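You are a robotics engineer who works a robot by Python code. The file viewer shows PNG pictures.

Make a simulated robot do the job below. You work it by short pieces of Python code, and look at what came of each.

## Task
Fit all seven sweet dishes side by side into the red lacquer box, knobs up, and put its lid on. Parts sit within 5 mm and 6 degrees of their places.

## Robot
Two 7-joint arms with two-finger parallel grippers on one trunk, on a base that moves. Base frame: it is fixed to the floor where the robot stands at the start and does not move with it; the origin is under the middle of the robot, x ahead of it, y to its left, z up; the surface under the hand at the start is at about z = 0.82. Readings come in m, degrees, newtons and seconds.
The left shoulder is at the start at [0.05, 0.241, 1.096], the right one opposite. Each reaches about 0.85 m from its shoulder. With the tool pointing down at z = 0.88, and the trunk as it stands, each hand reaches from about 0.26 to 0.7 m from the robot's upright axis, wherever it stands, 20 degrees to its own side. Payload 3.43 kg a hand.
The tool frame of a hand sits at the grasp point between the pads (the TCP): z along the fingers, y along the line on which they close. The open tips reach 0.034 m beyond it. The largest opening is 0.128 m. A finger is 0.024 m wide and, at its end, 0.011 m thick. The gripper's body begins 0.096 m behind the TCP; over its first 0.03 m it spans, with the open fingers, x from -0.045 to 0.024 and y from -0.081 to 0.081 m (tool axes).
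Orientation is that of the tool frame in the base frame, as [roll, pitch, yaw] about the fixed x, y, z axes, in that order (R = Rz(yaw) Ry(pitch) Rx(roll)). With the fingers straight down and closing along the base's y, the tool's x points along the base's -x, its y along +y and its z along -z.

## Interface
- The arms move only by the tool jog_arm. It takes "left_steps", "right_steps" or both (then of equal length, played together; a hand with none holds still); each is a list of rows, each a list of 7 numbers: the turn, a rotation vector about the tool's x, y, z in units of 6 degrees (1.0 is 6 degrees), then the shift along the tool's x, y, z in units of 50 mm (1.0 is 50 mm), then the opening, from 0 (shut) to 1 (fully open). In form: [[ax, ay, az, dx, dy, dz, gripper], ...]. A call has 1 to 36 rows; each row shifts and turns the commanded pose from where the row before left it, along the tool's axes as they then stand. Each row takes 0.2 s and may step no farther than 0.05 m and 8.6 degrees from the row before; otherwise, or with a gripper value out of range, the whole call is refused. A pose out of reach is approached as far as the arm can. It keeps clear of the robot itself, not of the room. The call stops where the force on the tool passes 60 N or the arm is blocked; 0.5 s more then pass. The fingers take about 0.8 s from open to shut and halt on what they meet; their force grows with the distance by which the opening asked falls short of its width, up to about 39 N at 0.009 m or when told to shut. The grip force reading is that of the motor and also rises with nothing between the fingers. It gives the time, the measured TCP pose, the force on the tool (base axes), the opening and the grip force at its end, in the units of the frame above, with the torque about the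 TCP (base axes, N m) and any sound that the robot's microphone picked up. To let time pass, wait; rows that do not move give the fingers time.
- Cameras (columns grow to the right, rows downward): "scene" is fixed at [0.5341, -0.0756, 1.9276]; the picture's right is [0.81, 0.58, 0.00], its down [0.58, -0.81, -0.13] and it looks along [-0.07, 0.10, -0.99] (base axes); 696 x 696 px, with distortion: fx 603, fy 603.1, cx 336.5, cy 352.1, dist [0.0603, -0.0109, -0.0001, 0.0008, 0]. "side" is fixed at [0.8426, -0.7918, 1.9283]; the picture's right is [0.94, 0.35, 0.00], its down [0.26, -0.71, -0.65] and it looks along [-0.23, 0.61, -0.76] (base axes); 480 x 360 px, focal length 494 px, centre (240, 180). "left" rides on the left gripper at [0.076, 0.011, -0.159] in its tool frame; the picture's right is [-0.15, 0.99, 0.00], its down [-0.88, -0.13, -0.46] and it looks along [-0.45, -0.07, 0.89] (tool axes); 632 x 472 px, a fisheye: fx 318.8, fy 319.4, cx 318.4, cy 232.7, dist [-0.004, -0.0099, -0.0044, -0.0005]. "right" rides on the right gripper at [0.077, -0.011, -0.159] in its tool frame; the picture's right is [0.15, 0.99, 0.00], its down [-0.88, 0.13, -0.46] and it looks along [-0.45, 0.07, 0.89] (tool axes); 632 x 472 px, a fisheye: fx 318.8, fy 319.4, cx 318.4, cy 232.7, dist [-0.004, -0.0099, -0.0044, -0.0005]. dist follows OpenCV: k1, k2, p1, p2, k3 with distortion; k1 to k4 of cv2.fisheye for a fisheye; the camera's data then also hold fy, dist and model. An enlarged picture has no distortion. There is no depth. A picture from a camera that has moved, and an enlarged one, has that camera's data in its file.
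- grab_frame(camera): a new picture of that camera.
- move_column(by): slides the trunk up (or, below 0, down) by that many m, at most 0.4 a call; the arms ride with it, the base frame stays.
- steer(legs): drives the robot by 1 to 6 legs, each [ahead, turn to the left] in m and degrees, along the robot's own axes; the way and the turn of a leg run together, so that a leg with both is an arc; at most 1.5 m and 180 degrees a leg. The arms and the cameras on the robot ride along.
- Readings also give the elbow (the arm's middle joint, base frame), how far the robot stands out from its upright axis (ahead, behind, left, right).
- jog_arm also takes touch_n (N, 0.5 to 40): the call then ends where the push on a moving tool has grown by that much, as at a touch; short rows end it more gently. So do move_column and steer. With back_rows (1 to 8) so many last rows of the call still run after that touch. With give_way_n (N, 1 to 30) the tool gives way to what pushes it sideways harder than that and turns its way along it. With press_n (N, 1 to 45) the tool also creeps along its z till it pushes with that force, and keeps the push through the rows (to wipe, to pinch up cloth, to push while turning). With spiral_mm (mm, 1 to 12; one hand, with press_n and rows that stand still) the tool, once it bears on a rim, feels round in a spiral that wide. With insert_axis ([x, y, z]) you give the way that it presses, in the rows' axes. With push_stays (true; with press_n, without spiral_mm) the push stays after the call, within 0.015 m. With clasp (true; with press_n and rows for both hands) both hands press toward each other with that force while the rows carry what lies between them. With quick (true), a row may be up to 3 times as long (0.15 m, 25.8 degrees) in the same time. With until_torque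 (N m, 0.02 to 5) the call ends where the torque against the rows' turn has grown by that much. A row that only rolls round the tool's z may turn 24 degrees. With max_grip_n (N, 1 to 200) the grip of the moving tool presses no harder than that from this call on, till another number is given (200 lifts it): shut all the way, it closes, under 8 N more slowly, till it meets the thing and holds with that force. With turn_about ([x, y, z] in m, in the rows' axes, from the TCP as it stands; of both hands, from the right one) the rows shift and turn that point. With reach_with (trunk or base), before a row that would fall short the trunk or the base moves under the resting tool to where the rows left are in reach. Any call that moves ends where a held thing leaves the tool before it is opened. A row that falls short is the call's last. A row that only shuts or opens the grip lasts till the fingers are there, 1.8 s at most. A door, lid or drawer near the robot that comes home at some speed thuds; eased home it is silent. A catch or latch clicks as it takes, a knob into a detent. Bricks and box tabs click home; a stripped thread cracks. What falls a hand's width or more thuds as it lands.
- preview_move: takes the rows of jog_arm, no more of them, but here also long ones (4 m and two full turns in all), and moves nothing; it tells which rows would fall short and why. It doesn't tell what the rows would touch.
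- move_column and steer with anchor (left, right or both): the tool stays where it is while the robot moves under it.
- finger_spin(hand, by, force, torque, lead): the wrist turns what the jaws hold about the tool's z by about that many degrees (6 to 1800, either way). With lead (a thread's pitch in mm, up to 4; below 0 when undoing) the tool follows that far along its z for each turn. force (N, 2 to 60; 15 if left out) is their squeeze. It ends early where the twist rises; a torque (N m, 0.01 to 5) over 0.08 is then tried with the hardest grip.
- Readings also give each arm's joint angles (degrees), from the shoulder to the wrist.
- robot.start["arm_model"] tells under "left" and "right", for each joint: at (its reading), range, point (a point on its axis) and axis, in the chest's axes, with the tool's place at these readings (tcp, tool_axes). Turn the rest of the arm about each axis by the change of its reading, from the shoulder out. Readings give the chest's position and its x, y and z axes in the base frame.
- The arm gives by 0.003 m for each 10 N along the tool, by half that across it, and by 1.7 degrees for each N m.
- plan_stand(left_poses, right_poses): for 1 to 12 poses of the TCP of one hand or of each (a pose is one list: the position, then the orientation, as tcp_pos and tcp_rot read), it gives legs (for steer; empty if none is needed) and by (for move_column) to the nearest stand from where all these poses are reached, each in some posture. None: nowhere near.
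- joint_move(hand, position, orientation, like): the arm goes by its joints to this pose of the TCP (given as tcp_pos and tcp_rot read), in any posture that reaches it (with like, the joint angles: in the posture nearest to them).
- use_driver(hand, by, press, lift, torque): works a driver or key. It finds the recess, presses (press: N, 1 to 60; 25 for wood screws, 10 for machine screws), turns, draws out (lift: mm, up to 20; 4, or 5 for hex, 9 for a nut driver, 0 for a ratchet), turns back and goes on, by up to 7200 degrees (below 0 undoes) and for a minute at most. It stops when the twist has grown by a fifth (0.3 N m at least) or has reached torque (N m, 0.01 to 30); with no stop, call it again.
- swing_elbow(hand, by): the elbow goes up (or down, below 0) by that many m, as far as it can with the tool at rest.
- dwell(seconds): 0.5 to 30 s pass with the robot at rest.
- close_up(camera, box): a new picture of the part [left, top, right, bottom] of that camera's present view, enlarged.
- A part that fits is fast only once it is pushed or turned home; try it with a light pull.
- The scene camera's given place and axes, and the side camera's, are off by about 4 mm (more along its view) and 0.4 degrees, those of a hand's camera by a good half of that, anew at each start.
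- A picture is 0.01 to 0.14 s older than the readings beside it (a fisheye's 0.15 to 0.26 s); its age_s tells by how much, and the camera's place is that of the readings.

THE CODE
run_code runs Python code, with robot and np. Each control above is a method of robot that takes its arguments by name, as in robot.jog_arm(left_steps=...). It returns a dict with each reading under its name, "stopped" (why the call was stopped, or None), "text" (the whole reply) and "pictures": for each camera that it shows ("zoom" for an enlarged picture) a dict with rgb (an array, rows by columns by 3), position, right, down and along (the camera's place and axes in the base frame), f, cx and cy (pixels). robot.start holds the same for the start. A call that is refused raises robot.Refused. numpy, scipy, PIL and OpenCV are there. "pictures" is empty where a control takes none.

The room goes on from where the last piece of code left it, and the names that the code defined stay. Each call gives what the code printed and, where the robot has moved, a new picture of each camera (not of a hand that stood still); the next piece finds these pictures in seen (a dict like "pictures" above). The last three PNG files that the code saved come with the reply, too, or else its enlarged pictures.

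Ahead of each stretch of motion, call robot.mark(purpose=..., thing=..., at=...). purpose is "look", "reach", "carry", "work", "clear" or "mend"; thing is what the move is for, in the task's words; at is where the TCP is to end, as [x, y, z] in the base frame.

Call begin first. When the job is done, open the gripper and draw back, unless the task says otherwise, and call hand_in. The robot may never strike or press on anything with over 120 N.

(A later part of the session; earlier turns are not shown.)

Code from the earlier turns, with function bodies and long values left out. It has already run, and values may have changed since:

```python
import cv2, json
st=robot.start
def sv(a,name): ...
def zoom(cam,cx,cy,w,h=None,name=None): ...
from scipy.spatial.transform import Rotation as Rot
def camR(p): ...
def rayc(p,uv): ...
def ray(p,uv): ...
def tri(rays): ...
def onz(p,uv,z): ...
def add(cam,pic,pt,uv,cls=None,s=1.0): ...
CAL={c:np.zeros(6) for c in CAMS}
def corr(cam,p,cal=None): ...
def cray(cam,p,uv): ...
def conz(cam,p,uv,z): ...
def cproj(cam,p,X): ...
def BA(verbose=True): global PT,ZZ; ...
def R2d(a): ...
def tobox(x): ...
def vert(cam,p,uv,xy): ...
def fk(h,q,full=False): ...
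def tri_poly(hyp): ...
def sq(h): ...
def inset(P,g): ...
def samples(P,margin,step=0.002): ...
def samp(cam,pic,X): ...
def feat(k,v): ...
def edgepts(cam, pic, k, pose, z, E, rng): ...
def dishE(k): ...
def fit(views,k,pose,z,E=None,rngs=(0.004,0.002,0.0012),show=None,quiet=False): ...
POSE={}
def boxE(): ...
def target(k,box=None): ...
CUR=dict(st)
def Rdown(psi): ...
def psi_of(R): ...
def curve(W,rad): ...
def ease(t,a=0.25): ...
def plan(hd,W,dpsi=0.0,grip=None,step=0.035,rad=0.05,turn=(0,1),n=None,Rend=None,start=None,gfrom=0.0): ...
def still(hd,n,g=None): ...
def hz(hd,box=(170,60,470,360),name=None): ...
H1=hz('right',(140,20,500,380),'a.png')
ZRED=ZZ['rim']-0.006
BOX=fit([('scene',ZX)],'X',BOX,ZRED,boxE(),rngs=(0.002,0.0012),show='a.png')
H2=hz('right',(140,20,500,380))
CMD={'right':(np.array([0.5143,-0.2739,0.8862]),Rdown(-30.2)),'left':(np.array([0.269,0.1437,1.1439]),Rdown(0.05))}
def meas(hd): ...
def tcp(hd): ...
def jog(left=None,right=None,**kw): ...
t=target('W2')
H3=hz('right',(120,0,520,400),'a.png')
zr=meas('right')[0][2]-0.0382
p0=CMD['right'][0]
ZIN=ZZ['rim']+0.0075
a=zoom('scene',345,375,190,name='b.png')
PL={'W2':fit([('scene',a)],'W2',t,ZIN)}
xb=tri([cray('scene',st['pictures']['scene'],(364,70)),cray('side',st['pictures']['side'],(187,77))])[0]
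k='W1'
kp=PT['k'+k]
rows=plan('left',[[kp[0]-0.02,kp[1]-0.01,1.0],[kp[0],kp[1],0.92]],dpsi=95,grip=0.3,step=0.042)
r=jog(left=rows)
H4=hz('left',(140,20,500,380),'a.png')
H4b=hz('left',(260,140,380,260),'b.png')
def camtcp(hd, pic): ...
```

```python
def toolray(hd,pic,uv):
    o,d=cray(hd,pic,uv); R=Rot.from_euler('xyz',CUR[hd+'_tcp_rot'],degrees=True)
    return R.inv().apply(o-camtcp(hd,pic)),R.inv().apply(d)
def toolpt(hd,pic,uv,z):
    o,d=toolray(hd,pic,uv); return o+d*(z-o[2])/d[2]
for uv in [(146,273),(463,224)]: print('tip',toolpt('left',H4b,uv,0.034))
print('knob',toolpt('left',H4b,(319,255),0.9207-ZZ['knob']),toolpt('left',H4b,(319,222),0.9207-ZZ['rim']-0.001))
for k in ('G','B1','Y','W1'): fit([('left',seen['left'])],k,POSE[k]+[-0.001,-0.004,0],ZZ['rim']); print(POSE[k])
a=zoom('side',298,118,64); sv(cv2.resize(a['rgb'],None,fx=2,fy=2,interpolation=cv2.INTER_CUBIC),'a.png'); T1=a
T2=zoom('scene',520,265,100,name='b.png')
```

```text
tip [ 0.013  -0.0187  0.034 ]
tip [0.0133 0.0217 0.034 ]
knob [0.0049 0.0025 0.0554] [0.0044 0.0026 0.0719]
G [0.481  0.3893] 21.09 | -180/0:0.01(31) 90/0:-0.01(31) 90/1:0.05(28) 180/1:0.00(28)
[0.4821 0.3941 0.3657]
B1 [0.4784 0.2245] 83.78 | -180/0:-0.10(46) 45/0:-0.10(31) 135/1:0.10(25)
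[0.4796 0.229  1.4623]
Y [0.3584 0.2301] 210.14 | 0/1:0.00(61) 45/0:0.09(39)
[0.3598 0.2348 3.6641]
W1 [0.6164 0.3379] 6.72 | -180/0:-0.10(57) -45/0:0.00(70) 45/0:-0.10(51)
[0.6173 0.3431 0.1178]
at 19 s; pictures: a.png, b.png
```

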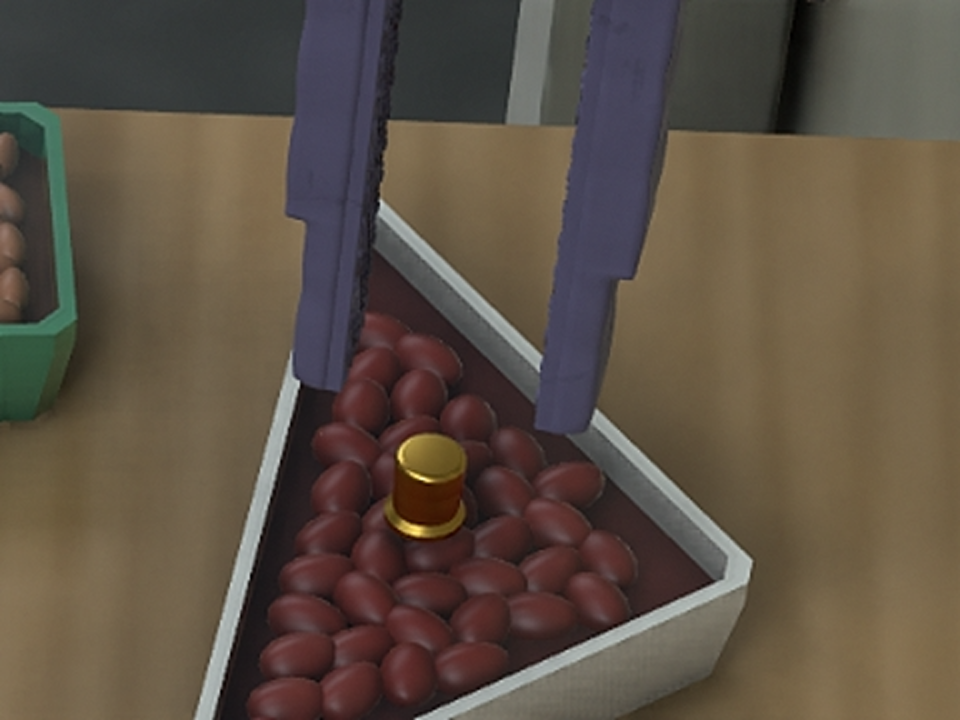

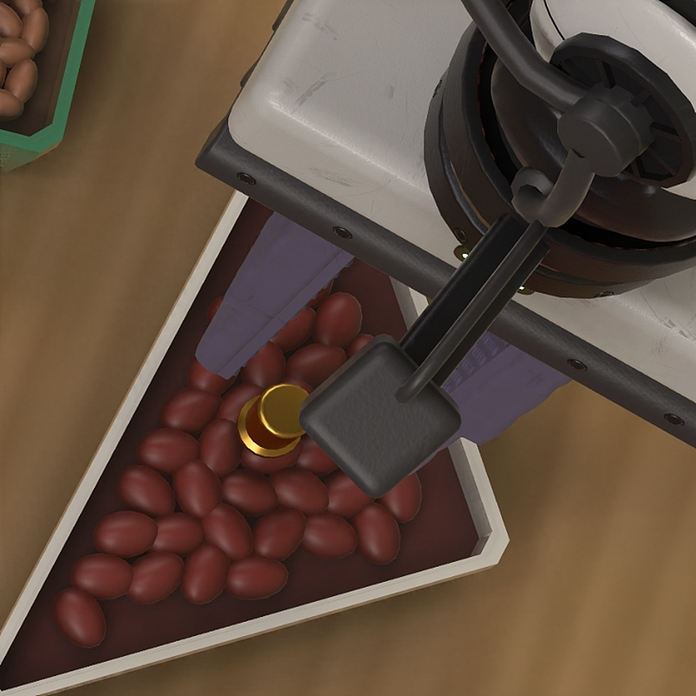

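```python
Rt=Rot.from_euler('xyz',CUR['left_tcp_rot'],degrees=True)
m=(conz('side',T1,np.array((341,391))/2,0.8867)+conz('side',T1,np.array((535,429))/2,0.8867))/2; print('tcp by side cam',m-Rt.apply([0.012,0,0]))
CAL['left']=CAL['left'].copy(); CAL['left'][:3]+=camR(H4).T@Rt.apply([-0.0011,-0.0015,0])
p0=CMD['left'][0]
r=jog(left=plan('left',[[p0[0]-0.0007,p0[1]-0.0035,0.8853]],n=4),touch_n=6)
if r['stopped'] is None:
    r=jog(left=still('left',1,0.0),max_grip_n=30)
def inhand(hd,k,ang,show=None,dz=0.038):
    H=hz(hd,(140,20,500,380)); c=camtcp(hd,H)
    p=fit([(hd,H)],k,[c[0],c[1],ang],c[2]-dz,show=show); R=Rot.from_euler('xyz',CUR[hd+'_tcp_rot'],degrees=True)
    print('  off in tool',R.inv().apply([*(p[:2]-c[:2]),0])*1000,'rel ang',np.degrees(p[2])-psi_of(R)); return p,c,H
p,c,H=inhand('left','W1',POSE['W1'][2],'c.png'); hz('left',(260,140,380,260),'b.png')
a=zoom('side',296,130,80); fit([('side',a)],'W1',POSE['W1'],ZZ['rim']); sv(cv2.resize(a['rgb'],None,fx=2,fy=2,interpolation=cv2.INTER_CUBIC),'a.png')
```

```text
tcp by side cam [0.6185 0.3459 0.8867]
left 4 t 20.7 [0.6158, 0.3375, 0.8853] [179.8, 0.1, -84.9] F [0.5, -0.7, 0.0] [-0.02, 0.0, 0.0] w 0.0385 0.0 q [99.6, 31.5, -108.5, 46.5, -74.7, 86.3, -71.9] STOP None
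{"left joints allow a turn about the tool's z of": [100.0, -250.0]}
  cmd [0.6168 0.3392 0.8853] 95.05 meas-cmd [-0.8277 -1.8128  0.0398]
left 1 t 22.1 [0.6163, 0.3376, 0.8852] [179.8, 0.1, -85.0] F [1.5, 0.7, 0.4] [0.03, -0.01, 0.03] w 0.0145 28.0 q [99.5, 31.4, -108.5, 46.2, -74.7, 86.4, -72.1] STOP None
{'left_mean force': [0.09, -0.06, 0.12], 'right_mean force': [0.12, -0.06, -0.15], "left joints allow a turn about the tool's z of": [100.0, -250.0]}
  cmd [0.6168 0.3392 0.8853] 95.05 meas-cmd [-0.5788 -1.4261 -0.2812]
W1 [0.6164 0.3408] 6.97 | -180/0:0.10(77) -45/0:0.00(70) 45/0:0.10(33)
  off in tool [-1.9832 -0.0483  0.0033] rel ang -88.03258613688975
W1 [0.6174 0.3426] 6.72 | -180/0:0.00(101) 45/0:-0.01(49) 135/1:-0.00(64)
at 22 s; pictures: scene, left, side, c.png, b.png, a.png
```

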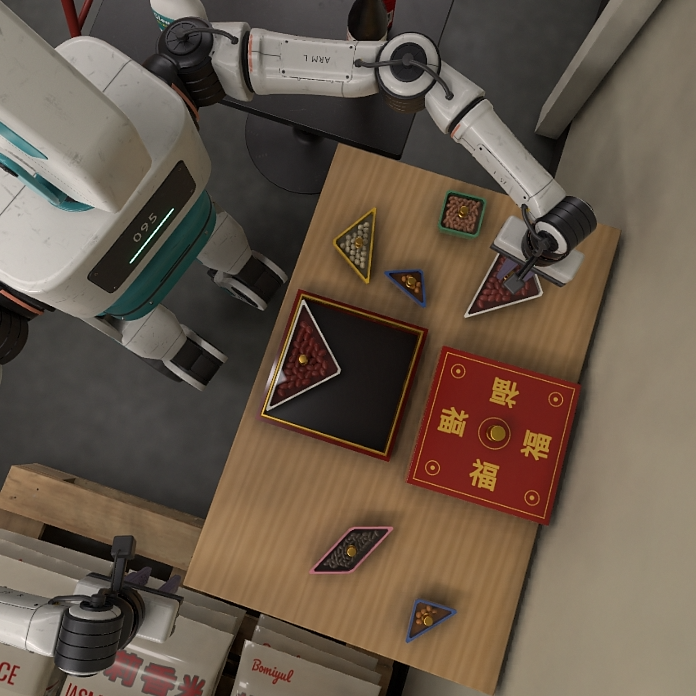

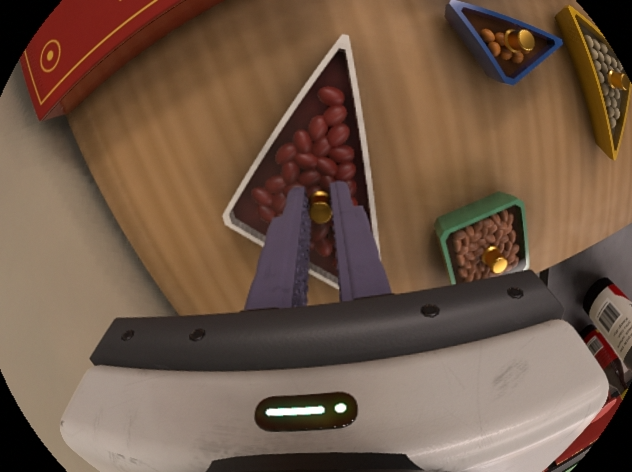

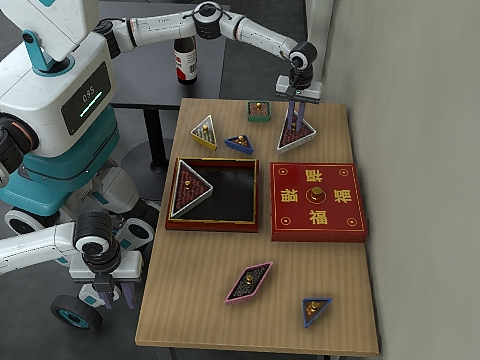

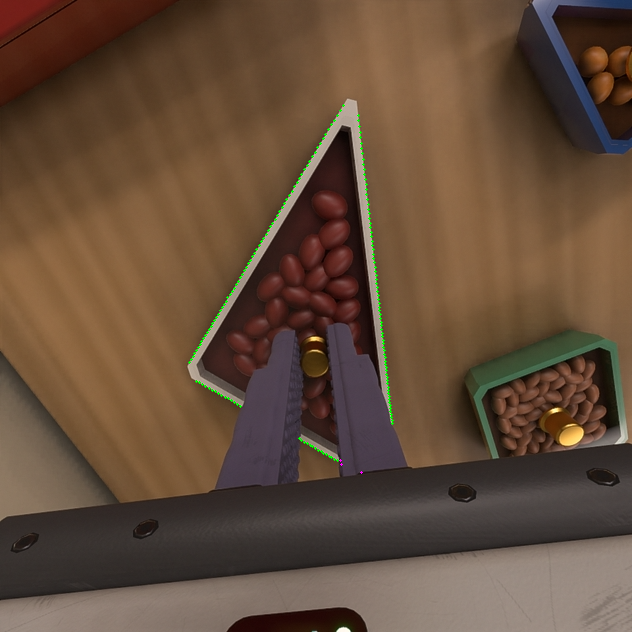

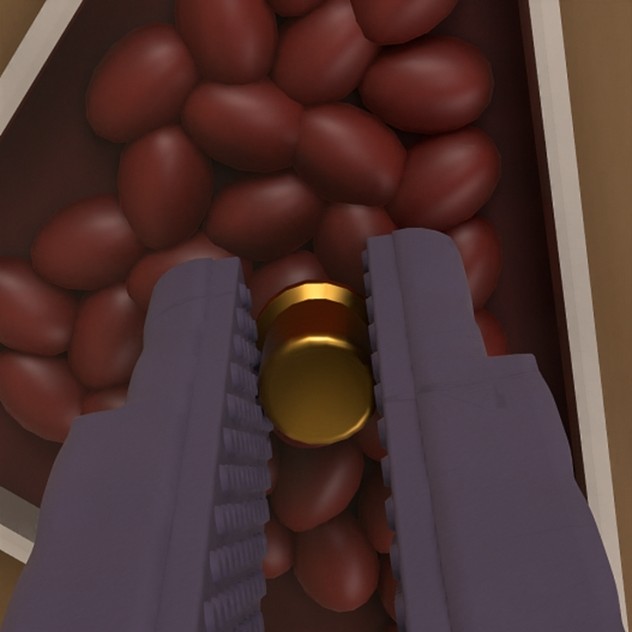

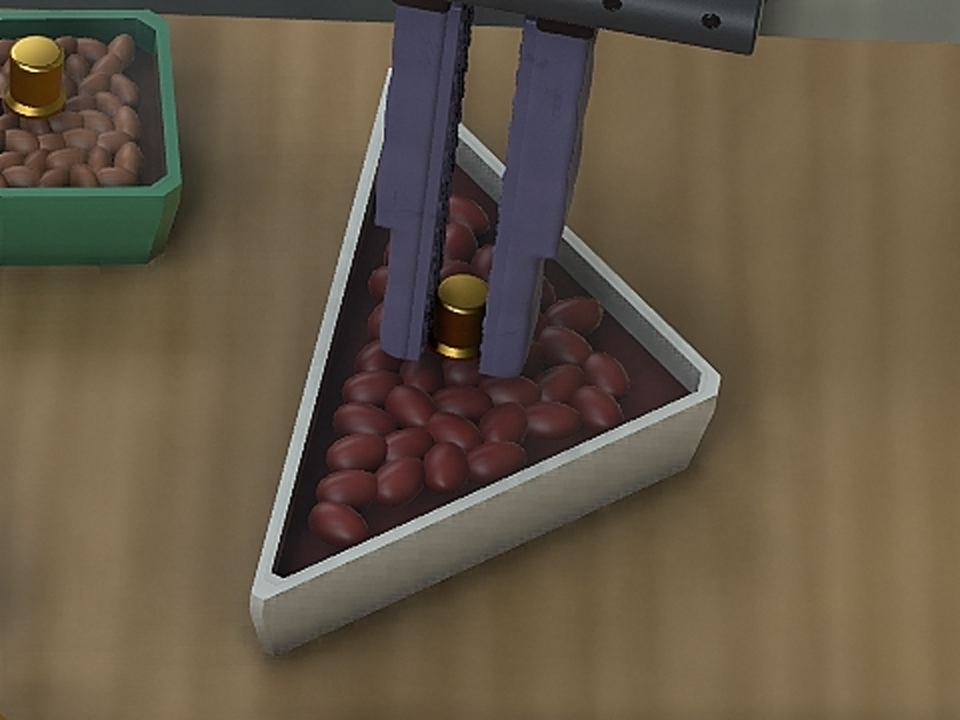

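```python
def carry(hd,k,off,dpsi,thing,bias=(0,0),zh=0.929,zc=0.962,t=None):
    t=target(k) if t is None else t; p0,R=CMD[hd]
    e=t[:2]-Rdown(psi_of(R)+dpsi).apply([off[0],off[1],0])[:2]+np.array(bias)
    rows=plan(hd,[[p0[0],p0[1],zc],[e[0],e[1],zc],[e[0],e[1],zh]],dpsi=dpsi,step=0.035,rad=0.04,turn=(0.2,0.92))
    tx=robot.preview_move(**{hd+'_steps':rows})['text']; print(len(rows),tx)
    if 'every row is in reach' not in tx: return None
    robot.mark(purpose='carry',thing=thing,at=[float(e[0]),float(e[1]),0.893])
    return jog(**{hd:rows})
def rel(p,t):
    return np.r_[R2d(-BOX[2])@(p[:2]-t[:2])*1000,(np.degrees(p[2]-t[2])+180)%360-180].round(2)
def check(hd,k,dz=0.038,t=None):
    t=target(k) if t is None else t
    H=hz(hd,(110,0,530,420),'a.png'); c=camtcp(hd,H); zr=c[2]-dz
    p=fit([(hd,H)],k,t,zr); print('   hand dish',rel(p,t))
    try:
        b=fit([(hd,H)],'X',BOX,ZRED,boxE(),rngs=(0.0035,0.002,0.0012)); print('   hand box',rel(target(k,b),target(k)))
    except Exception as e: print('box',e)
    for j in PL:
        try:
            q=fit([(hd,H)],j,PL[j],ZIN,rngs=(0.003,0.002,0.0012)); print('   hand',j,rel(q,PL[j]))
        except Exception as e: print(j,'none')
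    zr=meas(hd)[0][2]-dz
    for cam,a in (('side',zoom('side',212,190,120)),('scene',zoom('scene',345,375,190))):
        try:
            p=fit([(cam,a)],k,t,zr,show='c_'+cam+'.png'); print('   ',cam,rel(p,t))
        except Exception as e: print(cam,'none')
    return H
r=carry('left','W1',(-0.002,0),-78.7,'large white triangular sweet dish (left)',bias=(0,-0.001),zh=0.928)
print(r['left_elbow'])
H=check('left','W1')
```

```text
19 every row is in reach
left 19 t 26.2 [0.4507, 0.091, 0.9262] [-179.9, -0.3, -163.6] F [0.0, -0.4, -3.2] [0.01, -0.01, 0.0] w 0.0145 27.4 q [107.0, 26.7, -99.7, 97.1, -74.9, 86.3, -95.1] STOP None
{"left joints allow a turn about the tool's z of": [80.0, -290.0]}
  cmd [0.4511 0.0909 0.928 ] 16.35 meas-cmd [-0.6355 -0.3913 -1.1714]
[0.3247, 0.3634, 1.1738]
W1 [0.4532 0.0918] 288.3 | -180/0:0.00(78) -45/0:0.00(70) 45/0:0.09(31)
   hand dish [-0.01 -0.69  0.25]
X [0.4778 0.0211] 18.18 | -180/0:0.72(40) -180/2:-0.10(74) -90/2:-0.88(1) 0/0:-0.60(3) 90/0:-0.14(67) 90/2:0.47(31)
   hand box [ 1.3  -1.66  0.14]
W2 [ 0.4055 -0.0005] 18.27 | -180/0:-0.26(101) -135/1:0.36(64) -45/0:-0.25(70)
   hand W2 [ 0.61 -0.65  0.17]
W1 [0.4517 0.0942] 287.89 | -180/0:-0.00(86) -135/1:0.00(64) 135/1:-0.00(64)
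    side [-0.66  2.03 -0.15]
W1 [0.4522 0.0932] 288.11 | -180/0:0.21(55) -135/1:-0.09(64) 135/1:-0.10(56)
    scene [-0.57  0.9   0.07]
at 26 s; pictures: scene, left, side, a.png, c_side.png, c_scene.png
```

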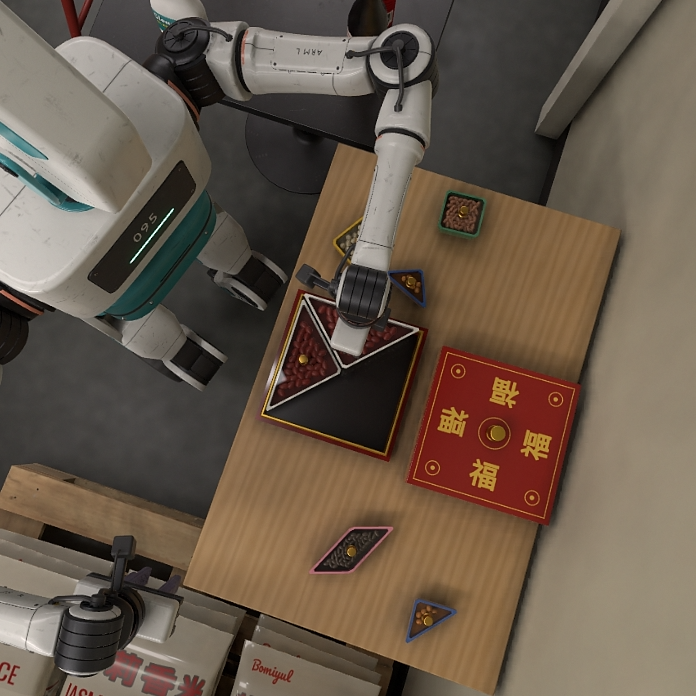

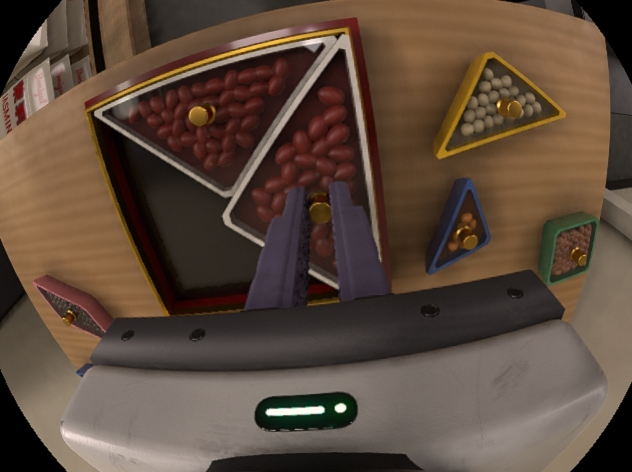

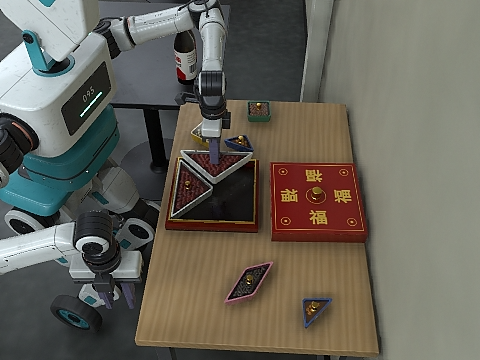

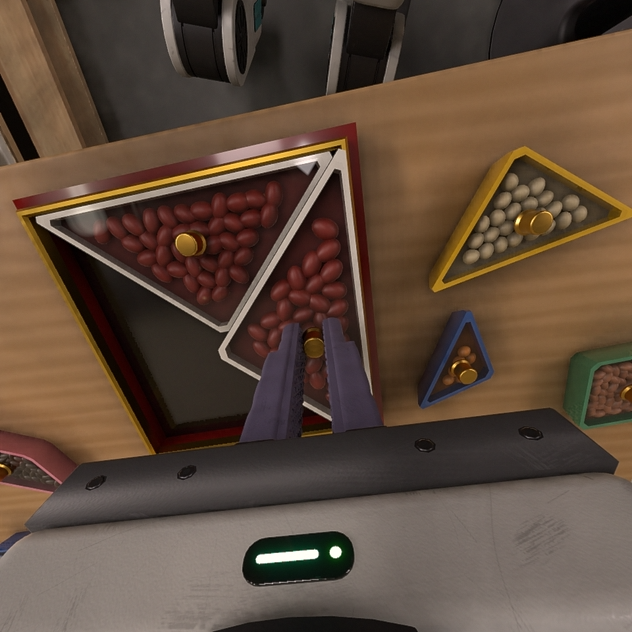

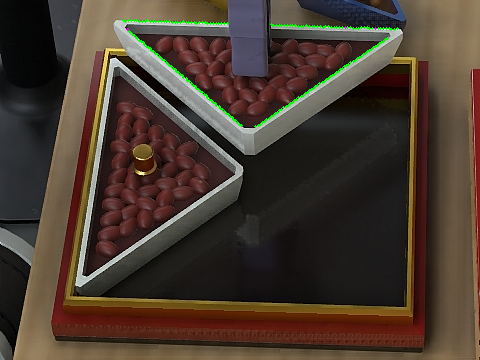

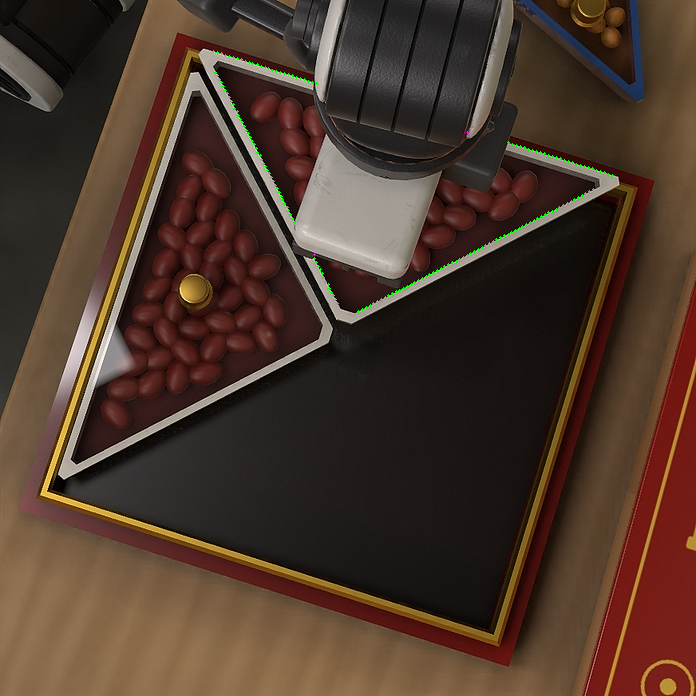

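```python
def lower(hd,duv,dpsi,z,touch=6):
    p0=CMD[hd][0]; d=R2d(BOX[2])@np.array(duv)/1000
    W=[[p0[0]+d[0],p0[1]+d[1],p0[2]-0.006],[p0[0]+d[0],p0[1]+d[1],z]]
    return jog(**{hd:plan(hd,W,dpsi=dpsi,n=7,rad=0.003,turn=(0,0.4))},touch_n=touch)
def look(ks,name='b.png'):
    global BOX
    a=zoom('scene',345,375,190,name=name); s=zoom('side',212,190,120); sv(cv2.resize(s['rgb'],None,fx=2,fy=2,interpolation=cv2.INTER_CUBIC),'s.png')
    b=fit([('scene',a)],'X',BOX,ZRED,boxE(),rngs=(0.002,0.0012),quiet=True); print('box moved',rel(b,BOX))
    out={}
    for k in ks:
        t=target(k); txt=k
        for cam,pic in (('scene',a),('side',s)):
            try:
                p=fit([(cam,pic)],k,PL.get(k,t),ZIN,rngs=(0.0025,0.0015,0.001),quiet=True); txt+=f' {cam} {rel(p,t)} n={(abs(fit.r)<0.5).sum()}/{len(fit.r)}'
                if cam=='scene': out[k]=p
            except Exception as e: txt+=' none'
        print(txt)
    return out
r=lower('left',(0.4,-0.2),0,0.8925)
o=look(['W2','W1'])
```

```text
left 7 t 28.4 [0.4518, 0.0905, 0.8938] [-180.0, 0.0, -163.6] F [0.3, -0.5, -1.0] [0.03, -0.03, 0.06] w 0.0145 27.8 q [104.9, 26.4, -102.8, 98.0, -77.6, 82.3, -94.4] STOP None
{"left joints allow a turn about the tool's z of": [70.0, -290.0]}
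  cmd [0.4515 0.0909 0.8925] 16.35 meas-cmd [ 0.134  -0.7194  0.9167]
box moved [ 0.03 -0.05  0.03]
W2 scene [-0.65  0.76  0.06] n=232/233 side [-0.71  1.17  0.08] n=235/235
W1 scene [0.42 0.46 0.15] n=171/172 side [0.34 0.95 0.15] n=214/214
at 28 s; pictures: scene, left, side, b.png, s.png
```

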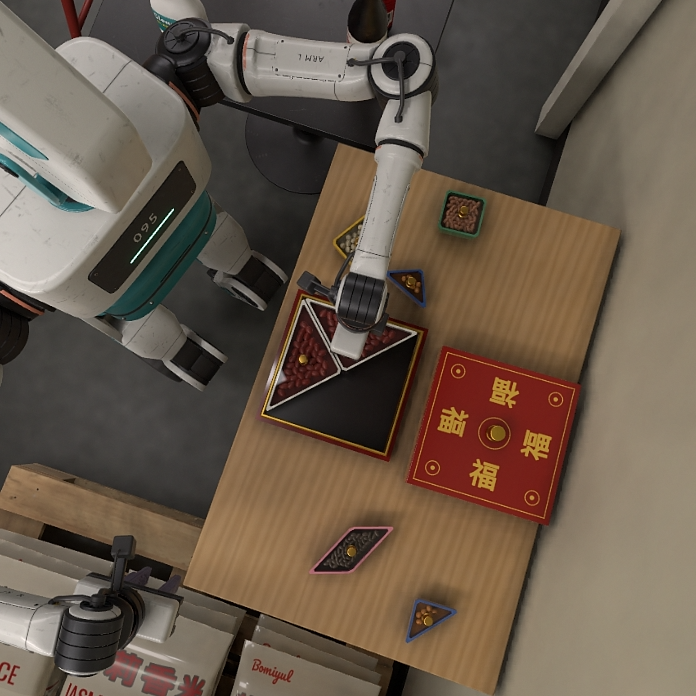

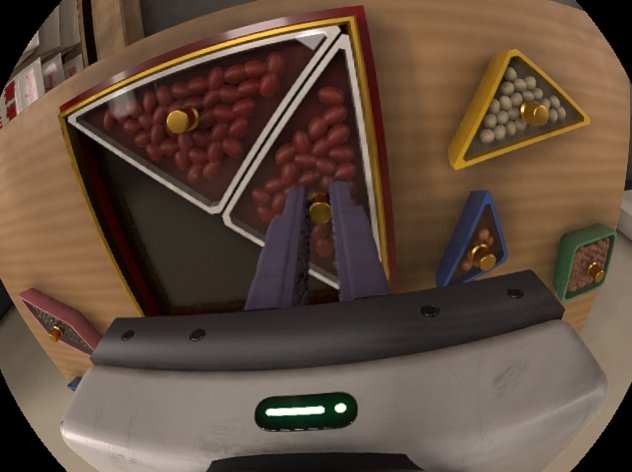

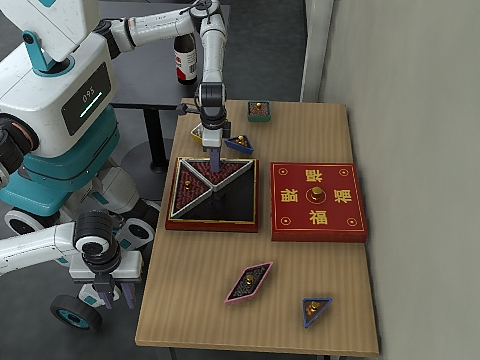

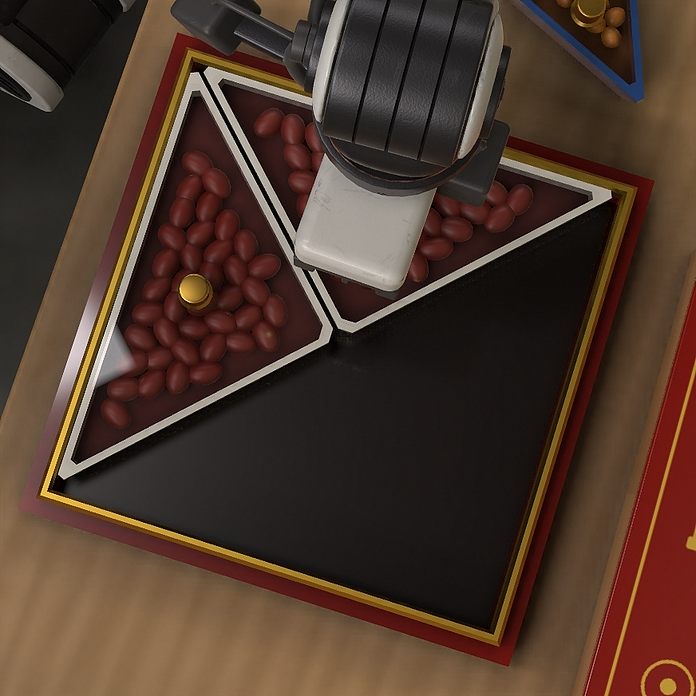

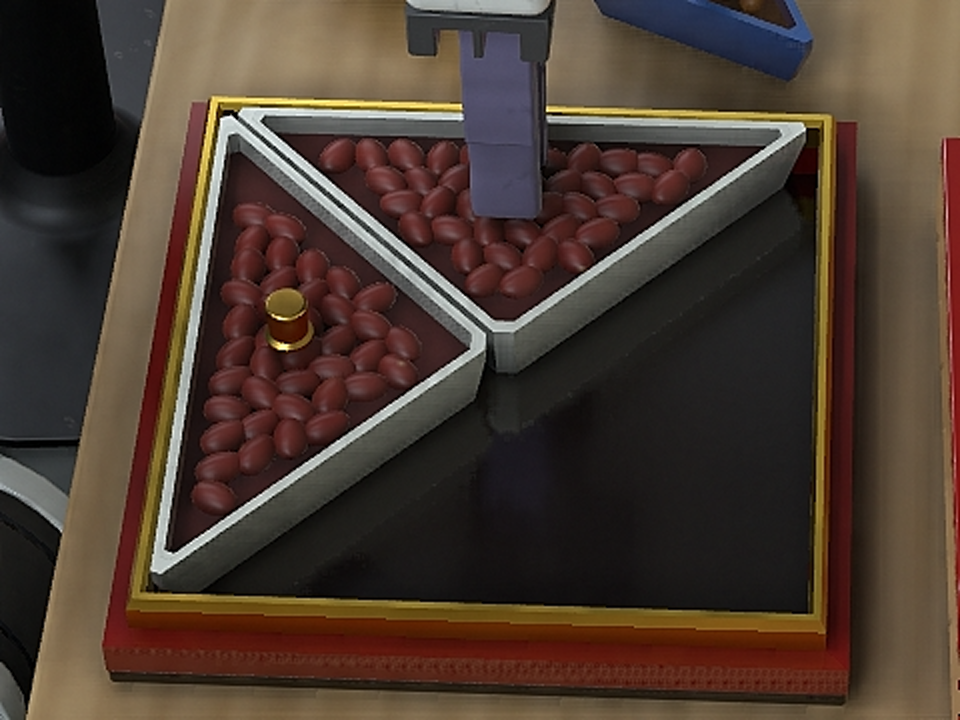

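```python
PL.update(o); ZIN+=0.0005
def release(hd,thing,g=0.27):
    robot.mark(purpose='clear',thing=thing,at=[float(x) for x in CMD[hd][0]])
    return jog(**{hd:still(hd,1,g)})
def reach(hd,k,psi,thing,bias=(0,0),zc=0.95,zh=0.918,up=True,g=None):
    p0,R=CMD[hd]; e=PT['k'+k][:2]+np.array(bias)
    W=([[p0[0],p0[1],zc]] if up else [])+[[e[0],e[1],zc],[e[0],e[1],zh]]
    d=(psi-psi_of(R)+180)%360-180
    rows=plan(hd,W,dpsi=d,grip=g,step=0.04,rad=0.035,turn=(0.2 if up else 0,0.95))
    tx=robot.preview_move(**{hd+'_steps':rows})['text']; print(len(rows),tx)
    if 'every row is in reach' not in tx: return None
    robot.mark(purpose='reach',thing=thing,at=[float(e[0]),float(e[1]),zh-0.0325])
    r=jog(**{hd:rows}); print('elbow',r[hd+'_elbow']); return r
def over(hd,k):
    H=hz(hd,(170,50,470,350)); c=camtcp(hd,H)
    p=fit([(hd,H)],k,[c[0],c[1],POSE[k][2]],ZZ['rim'],show='a.png'); d=p[:2]-c[:2]; print('knob - tcp',d*1000,'camtcp-cmd',(c-CMD[hd][0])*1000)
    return p,d
release('left','large white triangular sweet dish (left)')
r=reach('left','Y',30,'yellow triangular sweet dish',bias=(-0.0005,-0.0015))
p,d=over('left','Y'); o=look(['W2','W1'])
```

```text
left 1 t 29.1 [0.4523, 0.0906, 0.8925] [179.9, 0.0, -163.6] F [0.3, -0.2, -0.6] [-0.02, 0.03, 0.01] w 0.0344 0.0 q [104.8, 26.4, -102.9, 98.0, -77.6, 82.3, -94.4] STOP None
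{'left_mean force': [-0.01, -0.09, 0.35], 'right_mean force': [0.06, 0.07, 0.05], "left joints allow a turn about the tool's z of": [70.0, -290.0]}
  cmd [0.4515 0.0909 0.8925] 16.35 meas-cmd [ 0.1582 -0.4355 -0.3537]
8 every row is in reach
left 8 t 31.2 [0.3578, 0.2322, 0.9171] [-179.8, -0.1, -150.1] F [0.2, -0.9, 0.0] [0.01, 0.0, 0.01] w 0.0344 0.1 q [112.1, 59.1, -103.4, 125.6, -77.3, 88.2, -85.2] STOP None
{"left joints allow a turn about the tool's z of": [80.0, -260.0]}
  cmd [0.3593 0.2337 0.918 ] 30.0 meas-cmd [-1.4255 -1.0521 -1.0994]
elbow [0.2162, 0.4982, 1.1585]
Y [0.3595 0.232 ] 210.04 | -180/0:-0.00(37) -135/1:0.00(41) 135/1:-0.00(41)
knob - tcp [ 0.8758 -1.3723] camtcp-cmd [-0.6373 -0.3729  0.4567]
box moved [0.04 0.   0.  ]
W2 scene [-0.6   0.72  0.06] n=235/235 side [-0.63  0.76  0.08] n=235/235
W1 scene [0.42 0.32 0.13] n=229/229 side [0.42 0.3  0.15] n=227/229
at 31 s; pictures: scene, left, side, a.png, b.png, s.png
```

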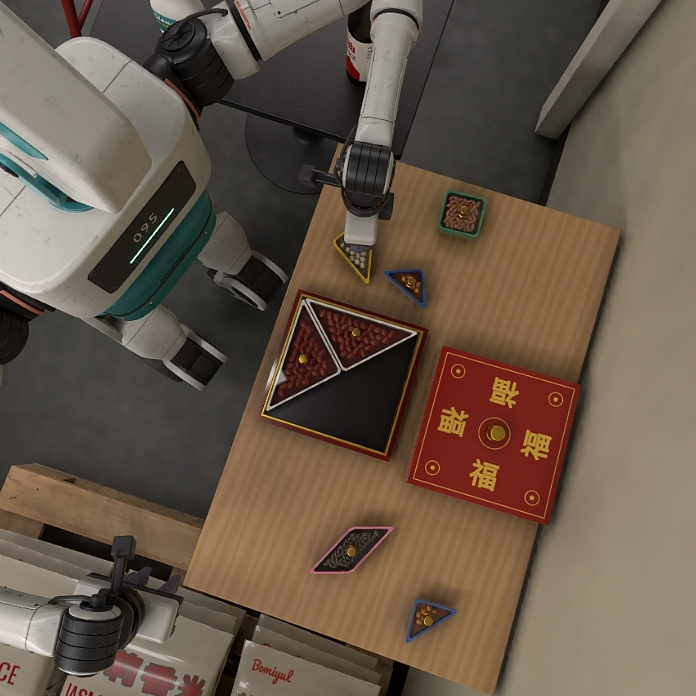

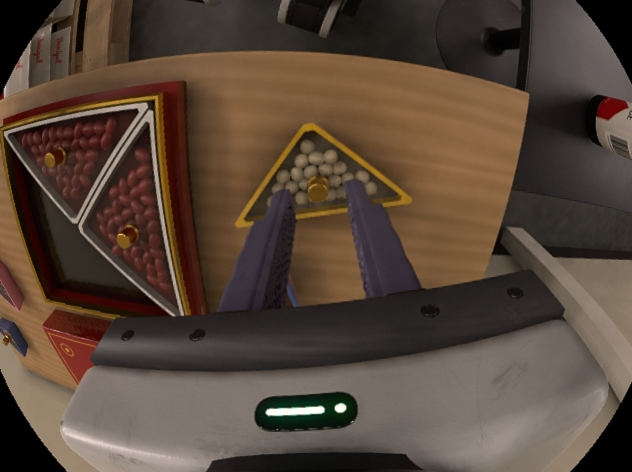

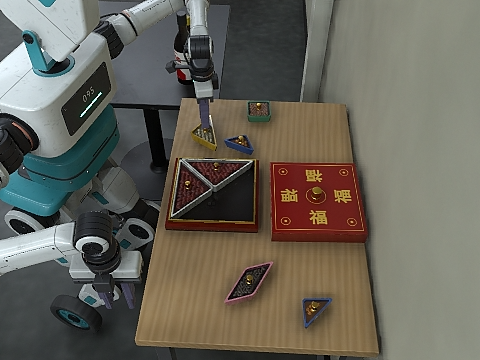

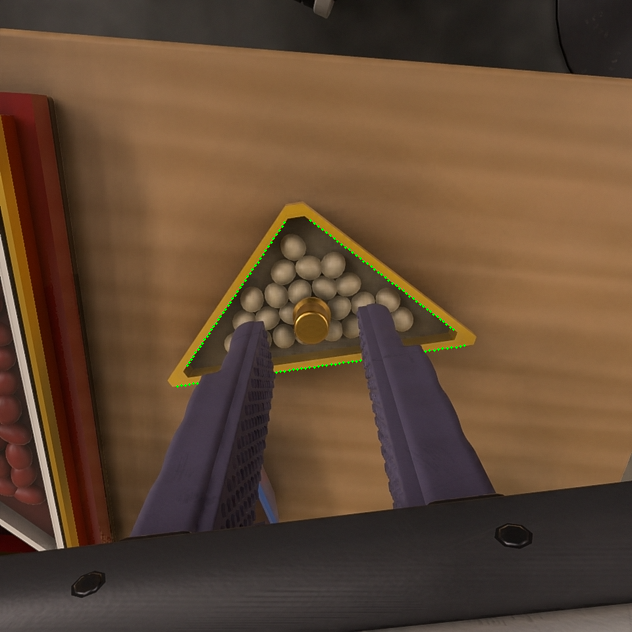

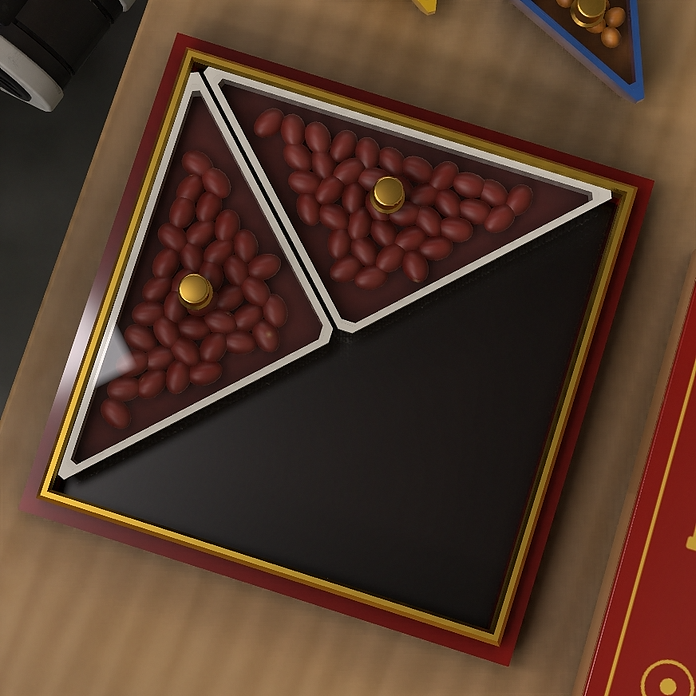

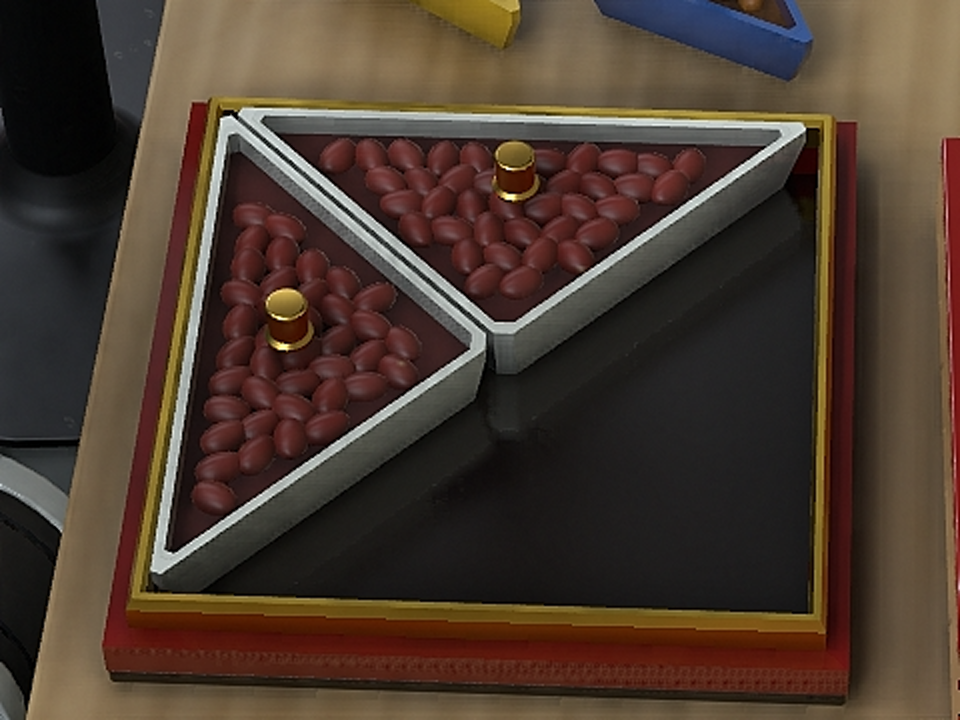

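```python
PL.update(o)
def grasp(hd,d,z=0.8855,f=30):
    p0=CMD[hd][0]
    r=jog(**{hd:plan(hd,[[p0[0]+d[0],p0[1]+d[1],z]],n=4)},touch_n=6)
    if r['stopped'] is not None: return False
    r=jog(**{hd:still(hd,1,0.0)},max_grip_n=f)
    return r[hd+'_gripper_width']>0.012
def offs(hd,p,c):
    return Rot.from_euler('xyz',CUR[hd+'_tcp_rot'],degrees=True).inv().apply([*(p[:2]-c[:2]),0])[:2]
if grasp('left',d*0.8):
    p,c,H=inhand('left','Y',POSE['Y'][2])
    dps=(np.degrees(target('Y')[2]-p[2])+180)%360-180+0.15
    r=carry('left','Y',offs('left',p,c),dps,'yellow triangular sweet dish',bias=(0,-0.001),zh=0.928)
    if r: H=check('left','Y')
```

```text
left 4 t 32.9 [0.3607, 0.2314, 0.8846] [-179.9, -0.2, -150.1] F [-0.4, -0.1, -0.1] [-0.02, 0.04, -0.01] w 0.0344 0.1 q [107.9, 58.8, -105.3, 126.0, -82.3, 84.7, -84.6] STOP None
{"left joints allow a turn about the tool's z of": [80.0, -260.0]}
  cmd [0.36   0.2326 0.8855] 30.0 meas-cmd [ 0.7186 -1.0836 -0.9147]
left 1 t 34.3 [0.3606, 0.2315, 0.8845] [-179.9, -0.2, -150.1] F [-0.1, 1.1, 0.3] [0.03, 0.06, 0.01] w 0.0143 29.2 q [107.9, 58.9, -105.3, 126.0, -82.3, 84.7, -84.6] STOP None
{'left_mean force': [-0.24, 0.09, 0.06], 'right_mean force': [-0.29, -0.04, 0.07], "left joints allow a turn about the tool's z of": [80.0, -260.0]}
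  cmd [0.36   0.2326 0.8855] 30.0 meas-cmd [ 0.6764 -0.8321 -0.9622]
Y [0.361  0.2334] 210.07 | -180/0:0.30(40) -135/1:-0.20(41) 135/1:-0.20(41)
  off in tool [ 0.3337 -0.1343  0.0014] rel ang 180.1676420143191
29 every row is in reach
left 29 t 40.4 [0.5695, -0.0262, 0.9268] [-179.9, -0.4, -27.0] F [-0.2, 0.6, -1.2] [0.0, 0.03, -0.01] w 0.0143 28.6 q [105.1, -8.6, -110.8, 40.5, -62.9, 86.9, 18.6] STOP None
{"left joints allow a turn about the tool's z of": [190.0, -160.0]}
  cmd [ 0.5686 -0.0261  0.928 ] 153.12 meas-cmd [ 0.1469 -0.1695 -0.5297]
Y [ 0.5694 -0.0253] 333.18 | -180/0:0.40(41) -135/1:-0.20(41) 135/1:-0.12(41)
   hand dish [ 0.36 -0.36  0.14]
X [0.4759 0.0229] 18.35 | -180/0:0.63(1) 0/0:0.00(80) 90/2:-0.03(6)
   hand box [0.61 1.03 0.31]
W2 [ 0.4055 -0.0015] 18.25 | -180/0:0.08(5) 45/0:0.14(2) 135/1:-0.01(46)
   hand W2 [ 0.23 -1.54  0.14]
W1 [0.4536 0.0915] 288.39 | -180/0:0.03(6) -135/1:0.00(35) 135/1:-0.26(1)
   hand W1 [-0.14 -1.47  0.22]
Y [ 0.5685 -0.023 ] 333.06 | -180/0:0.09(36) 45/0:-0.00(47) 135/1:-0.11(41)
    side [0.25 2.13 0.02]
Y [ 0.5692 -0.0242] 333.05 | -180/0:-0.00(2) -45/0:-0.08(17) 135/1:-0.17(6)
    scene [0.53 0.75 0.01]
at 40 s; pictures: scene, left, side, a.png, c_side.png, c_scene.png
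```

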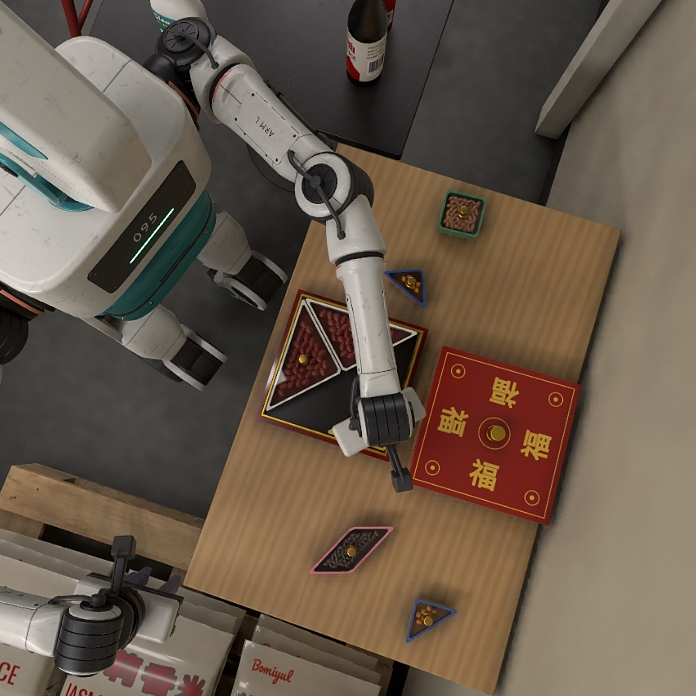

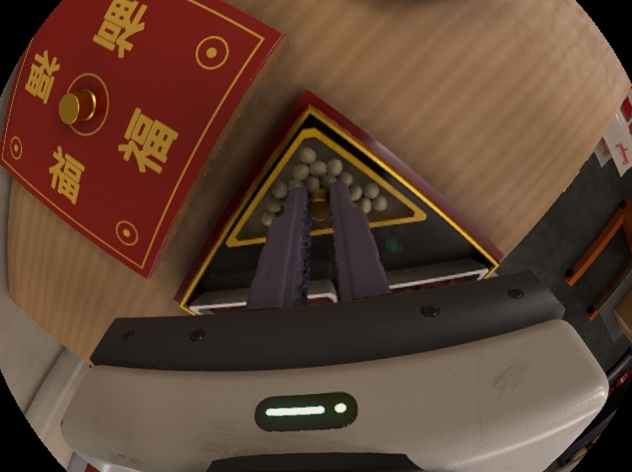

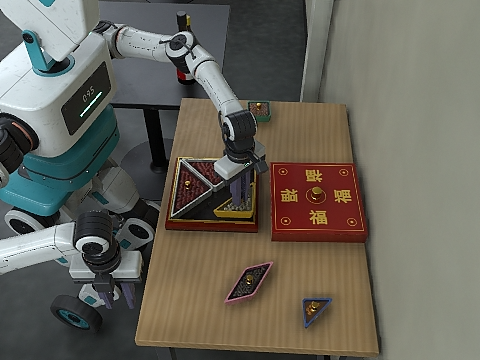

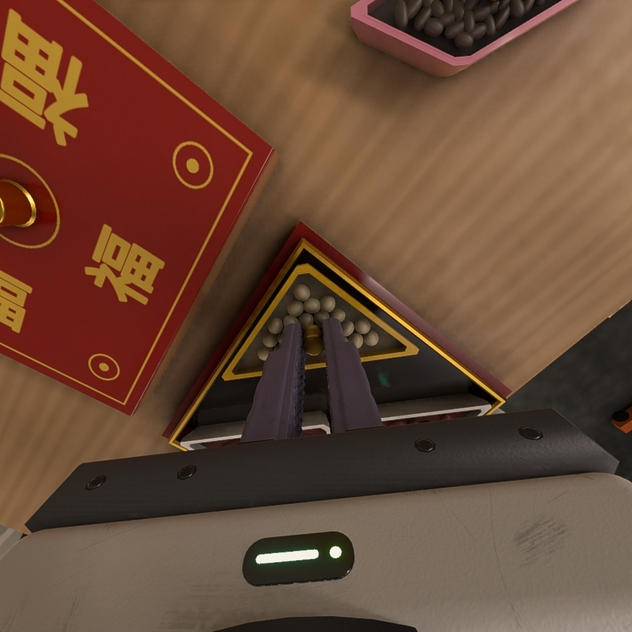

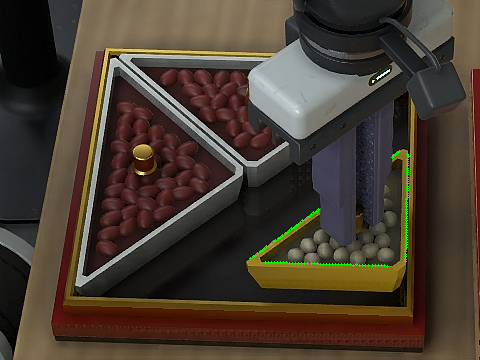

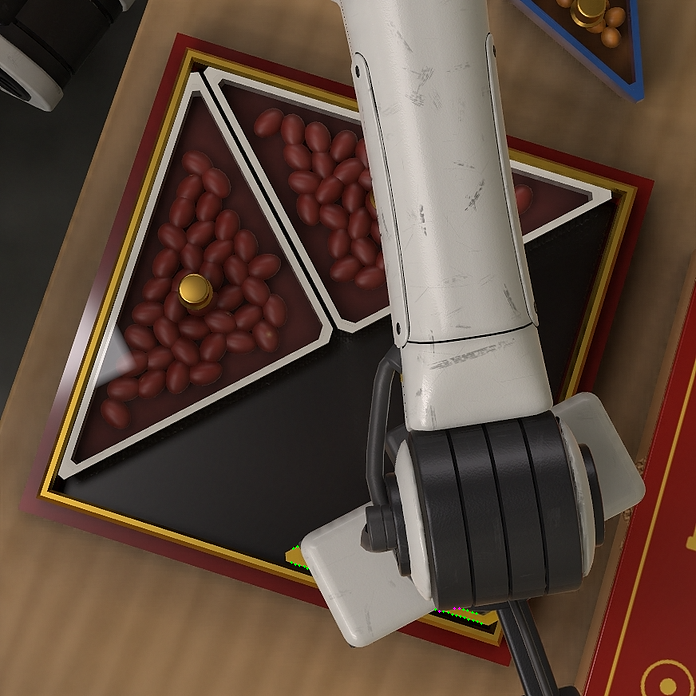

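```python
r=lower('left',(-0.1,-1.0),0,0.892)
o=look(['W2','W1','Y'])
```

```text
left 7 t 42.5 [0.5684, -0.0258, 0.8928] [-179.9, -0.4, -27.1] F [-0.4, -0.2, -1.3] [0.0, -0.01, 0.0] w 0.0143 29.1 q [102.1, -8.1, -112.0, 42.5, -64.4, 83.3, 19.7] STOP None
{"left joints allow a turn about the tool's z of": [190.0, -160.0]}
  cmd [ 0.5688 -0.0271  0.892 ] 153.12 meas-cmd [-0.8671  0.6896  0.9404]
box moved [-0.05 -0.01  0.03]
W2 scene [-0.6   0.71  0.06] n=235/235 side [-0.63  0.76  0.08] n=235/235
W1 scene [0.34 0.33 0.11] n=160/165 side [0.22 0.39 0.13] n=133/136
Y scene [-0.19  0.14 -0.06] n=22/24 side [-0.42 -0.23  0.01] n=124/124
at 43 s; pictures: scene, left, side, b.png, s.png
```

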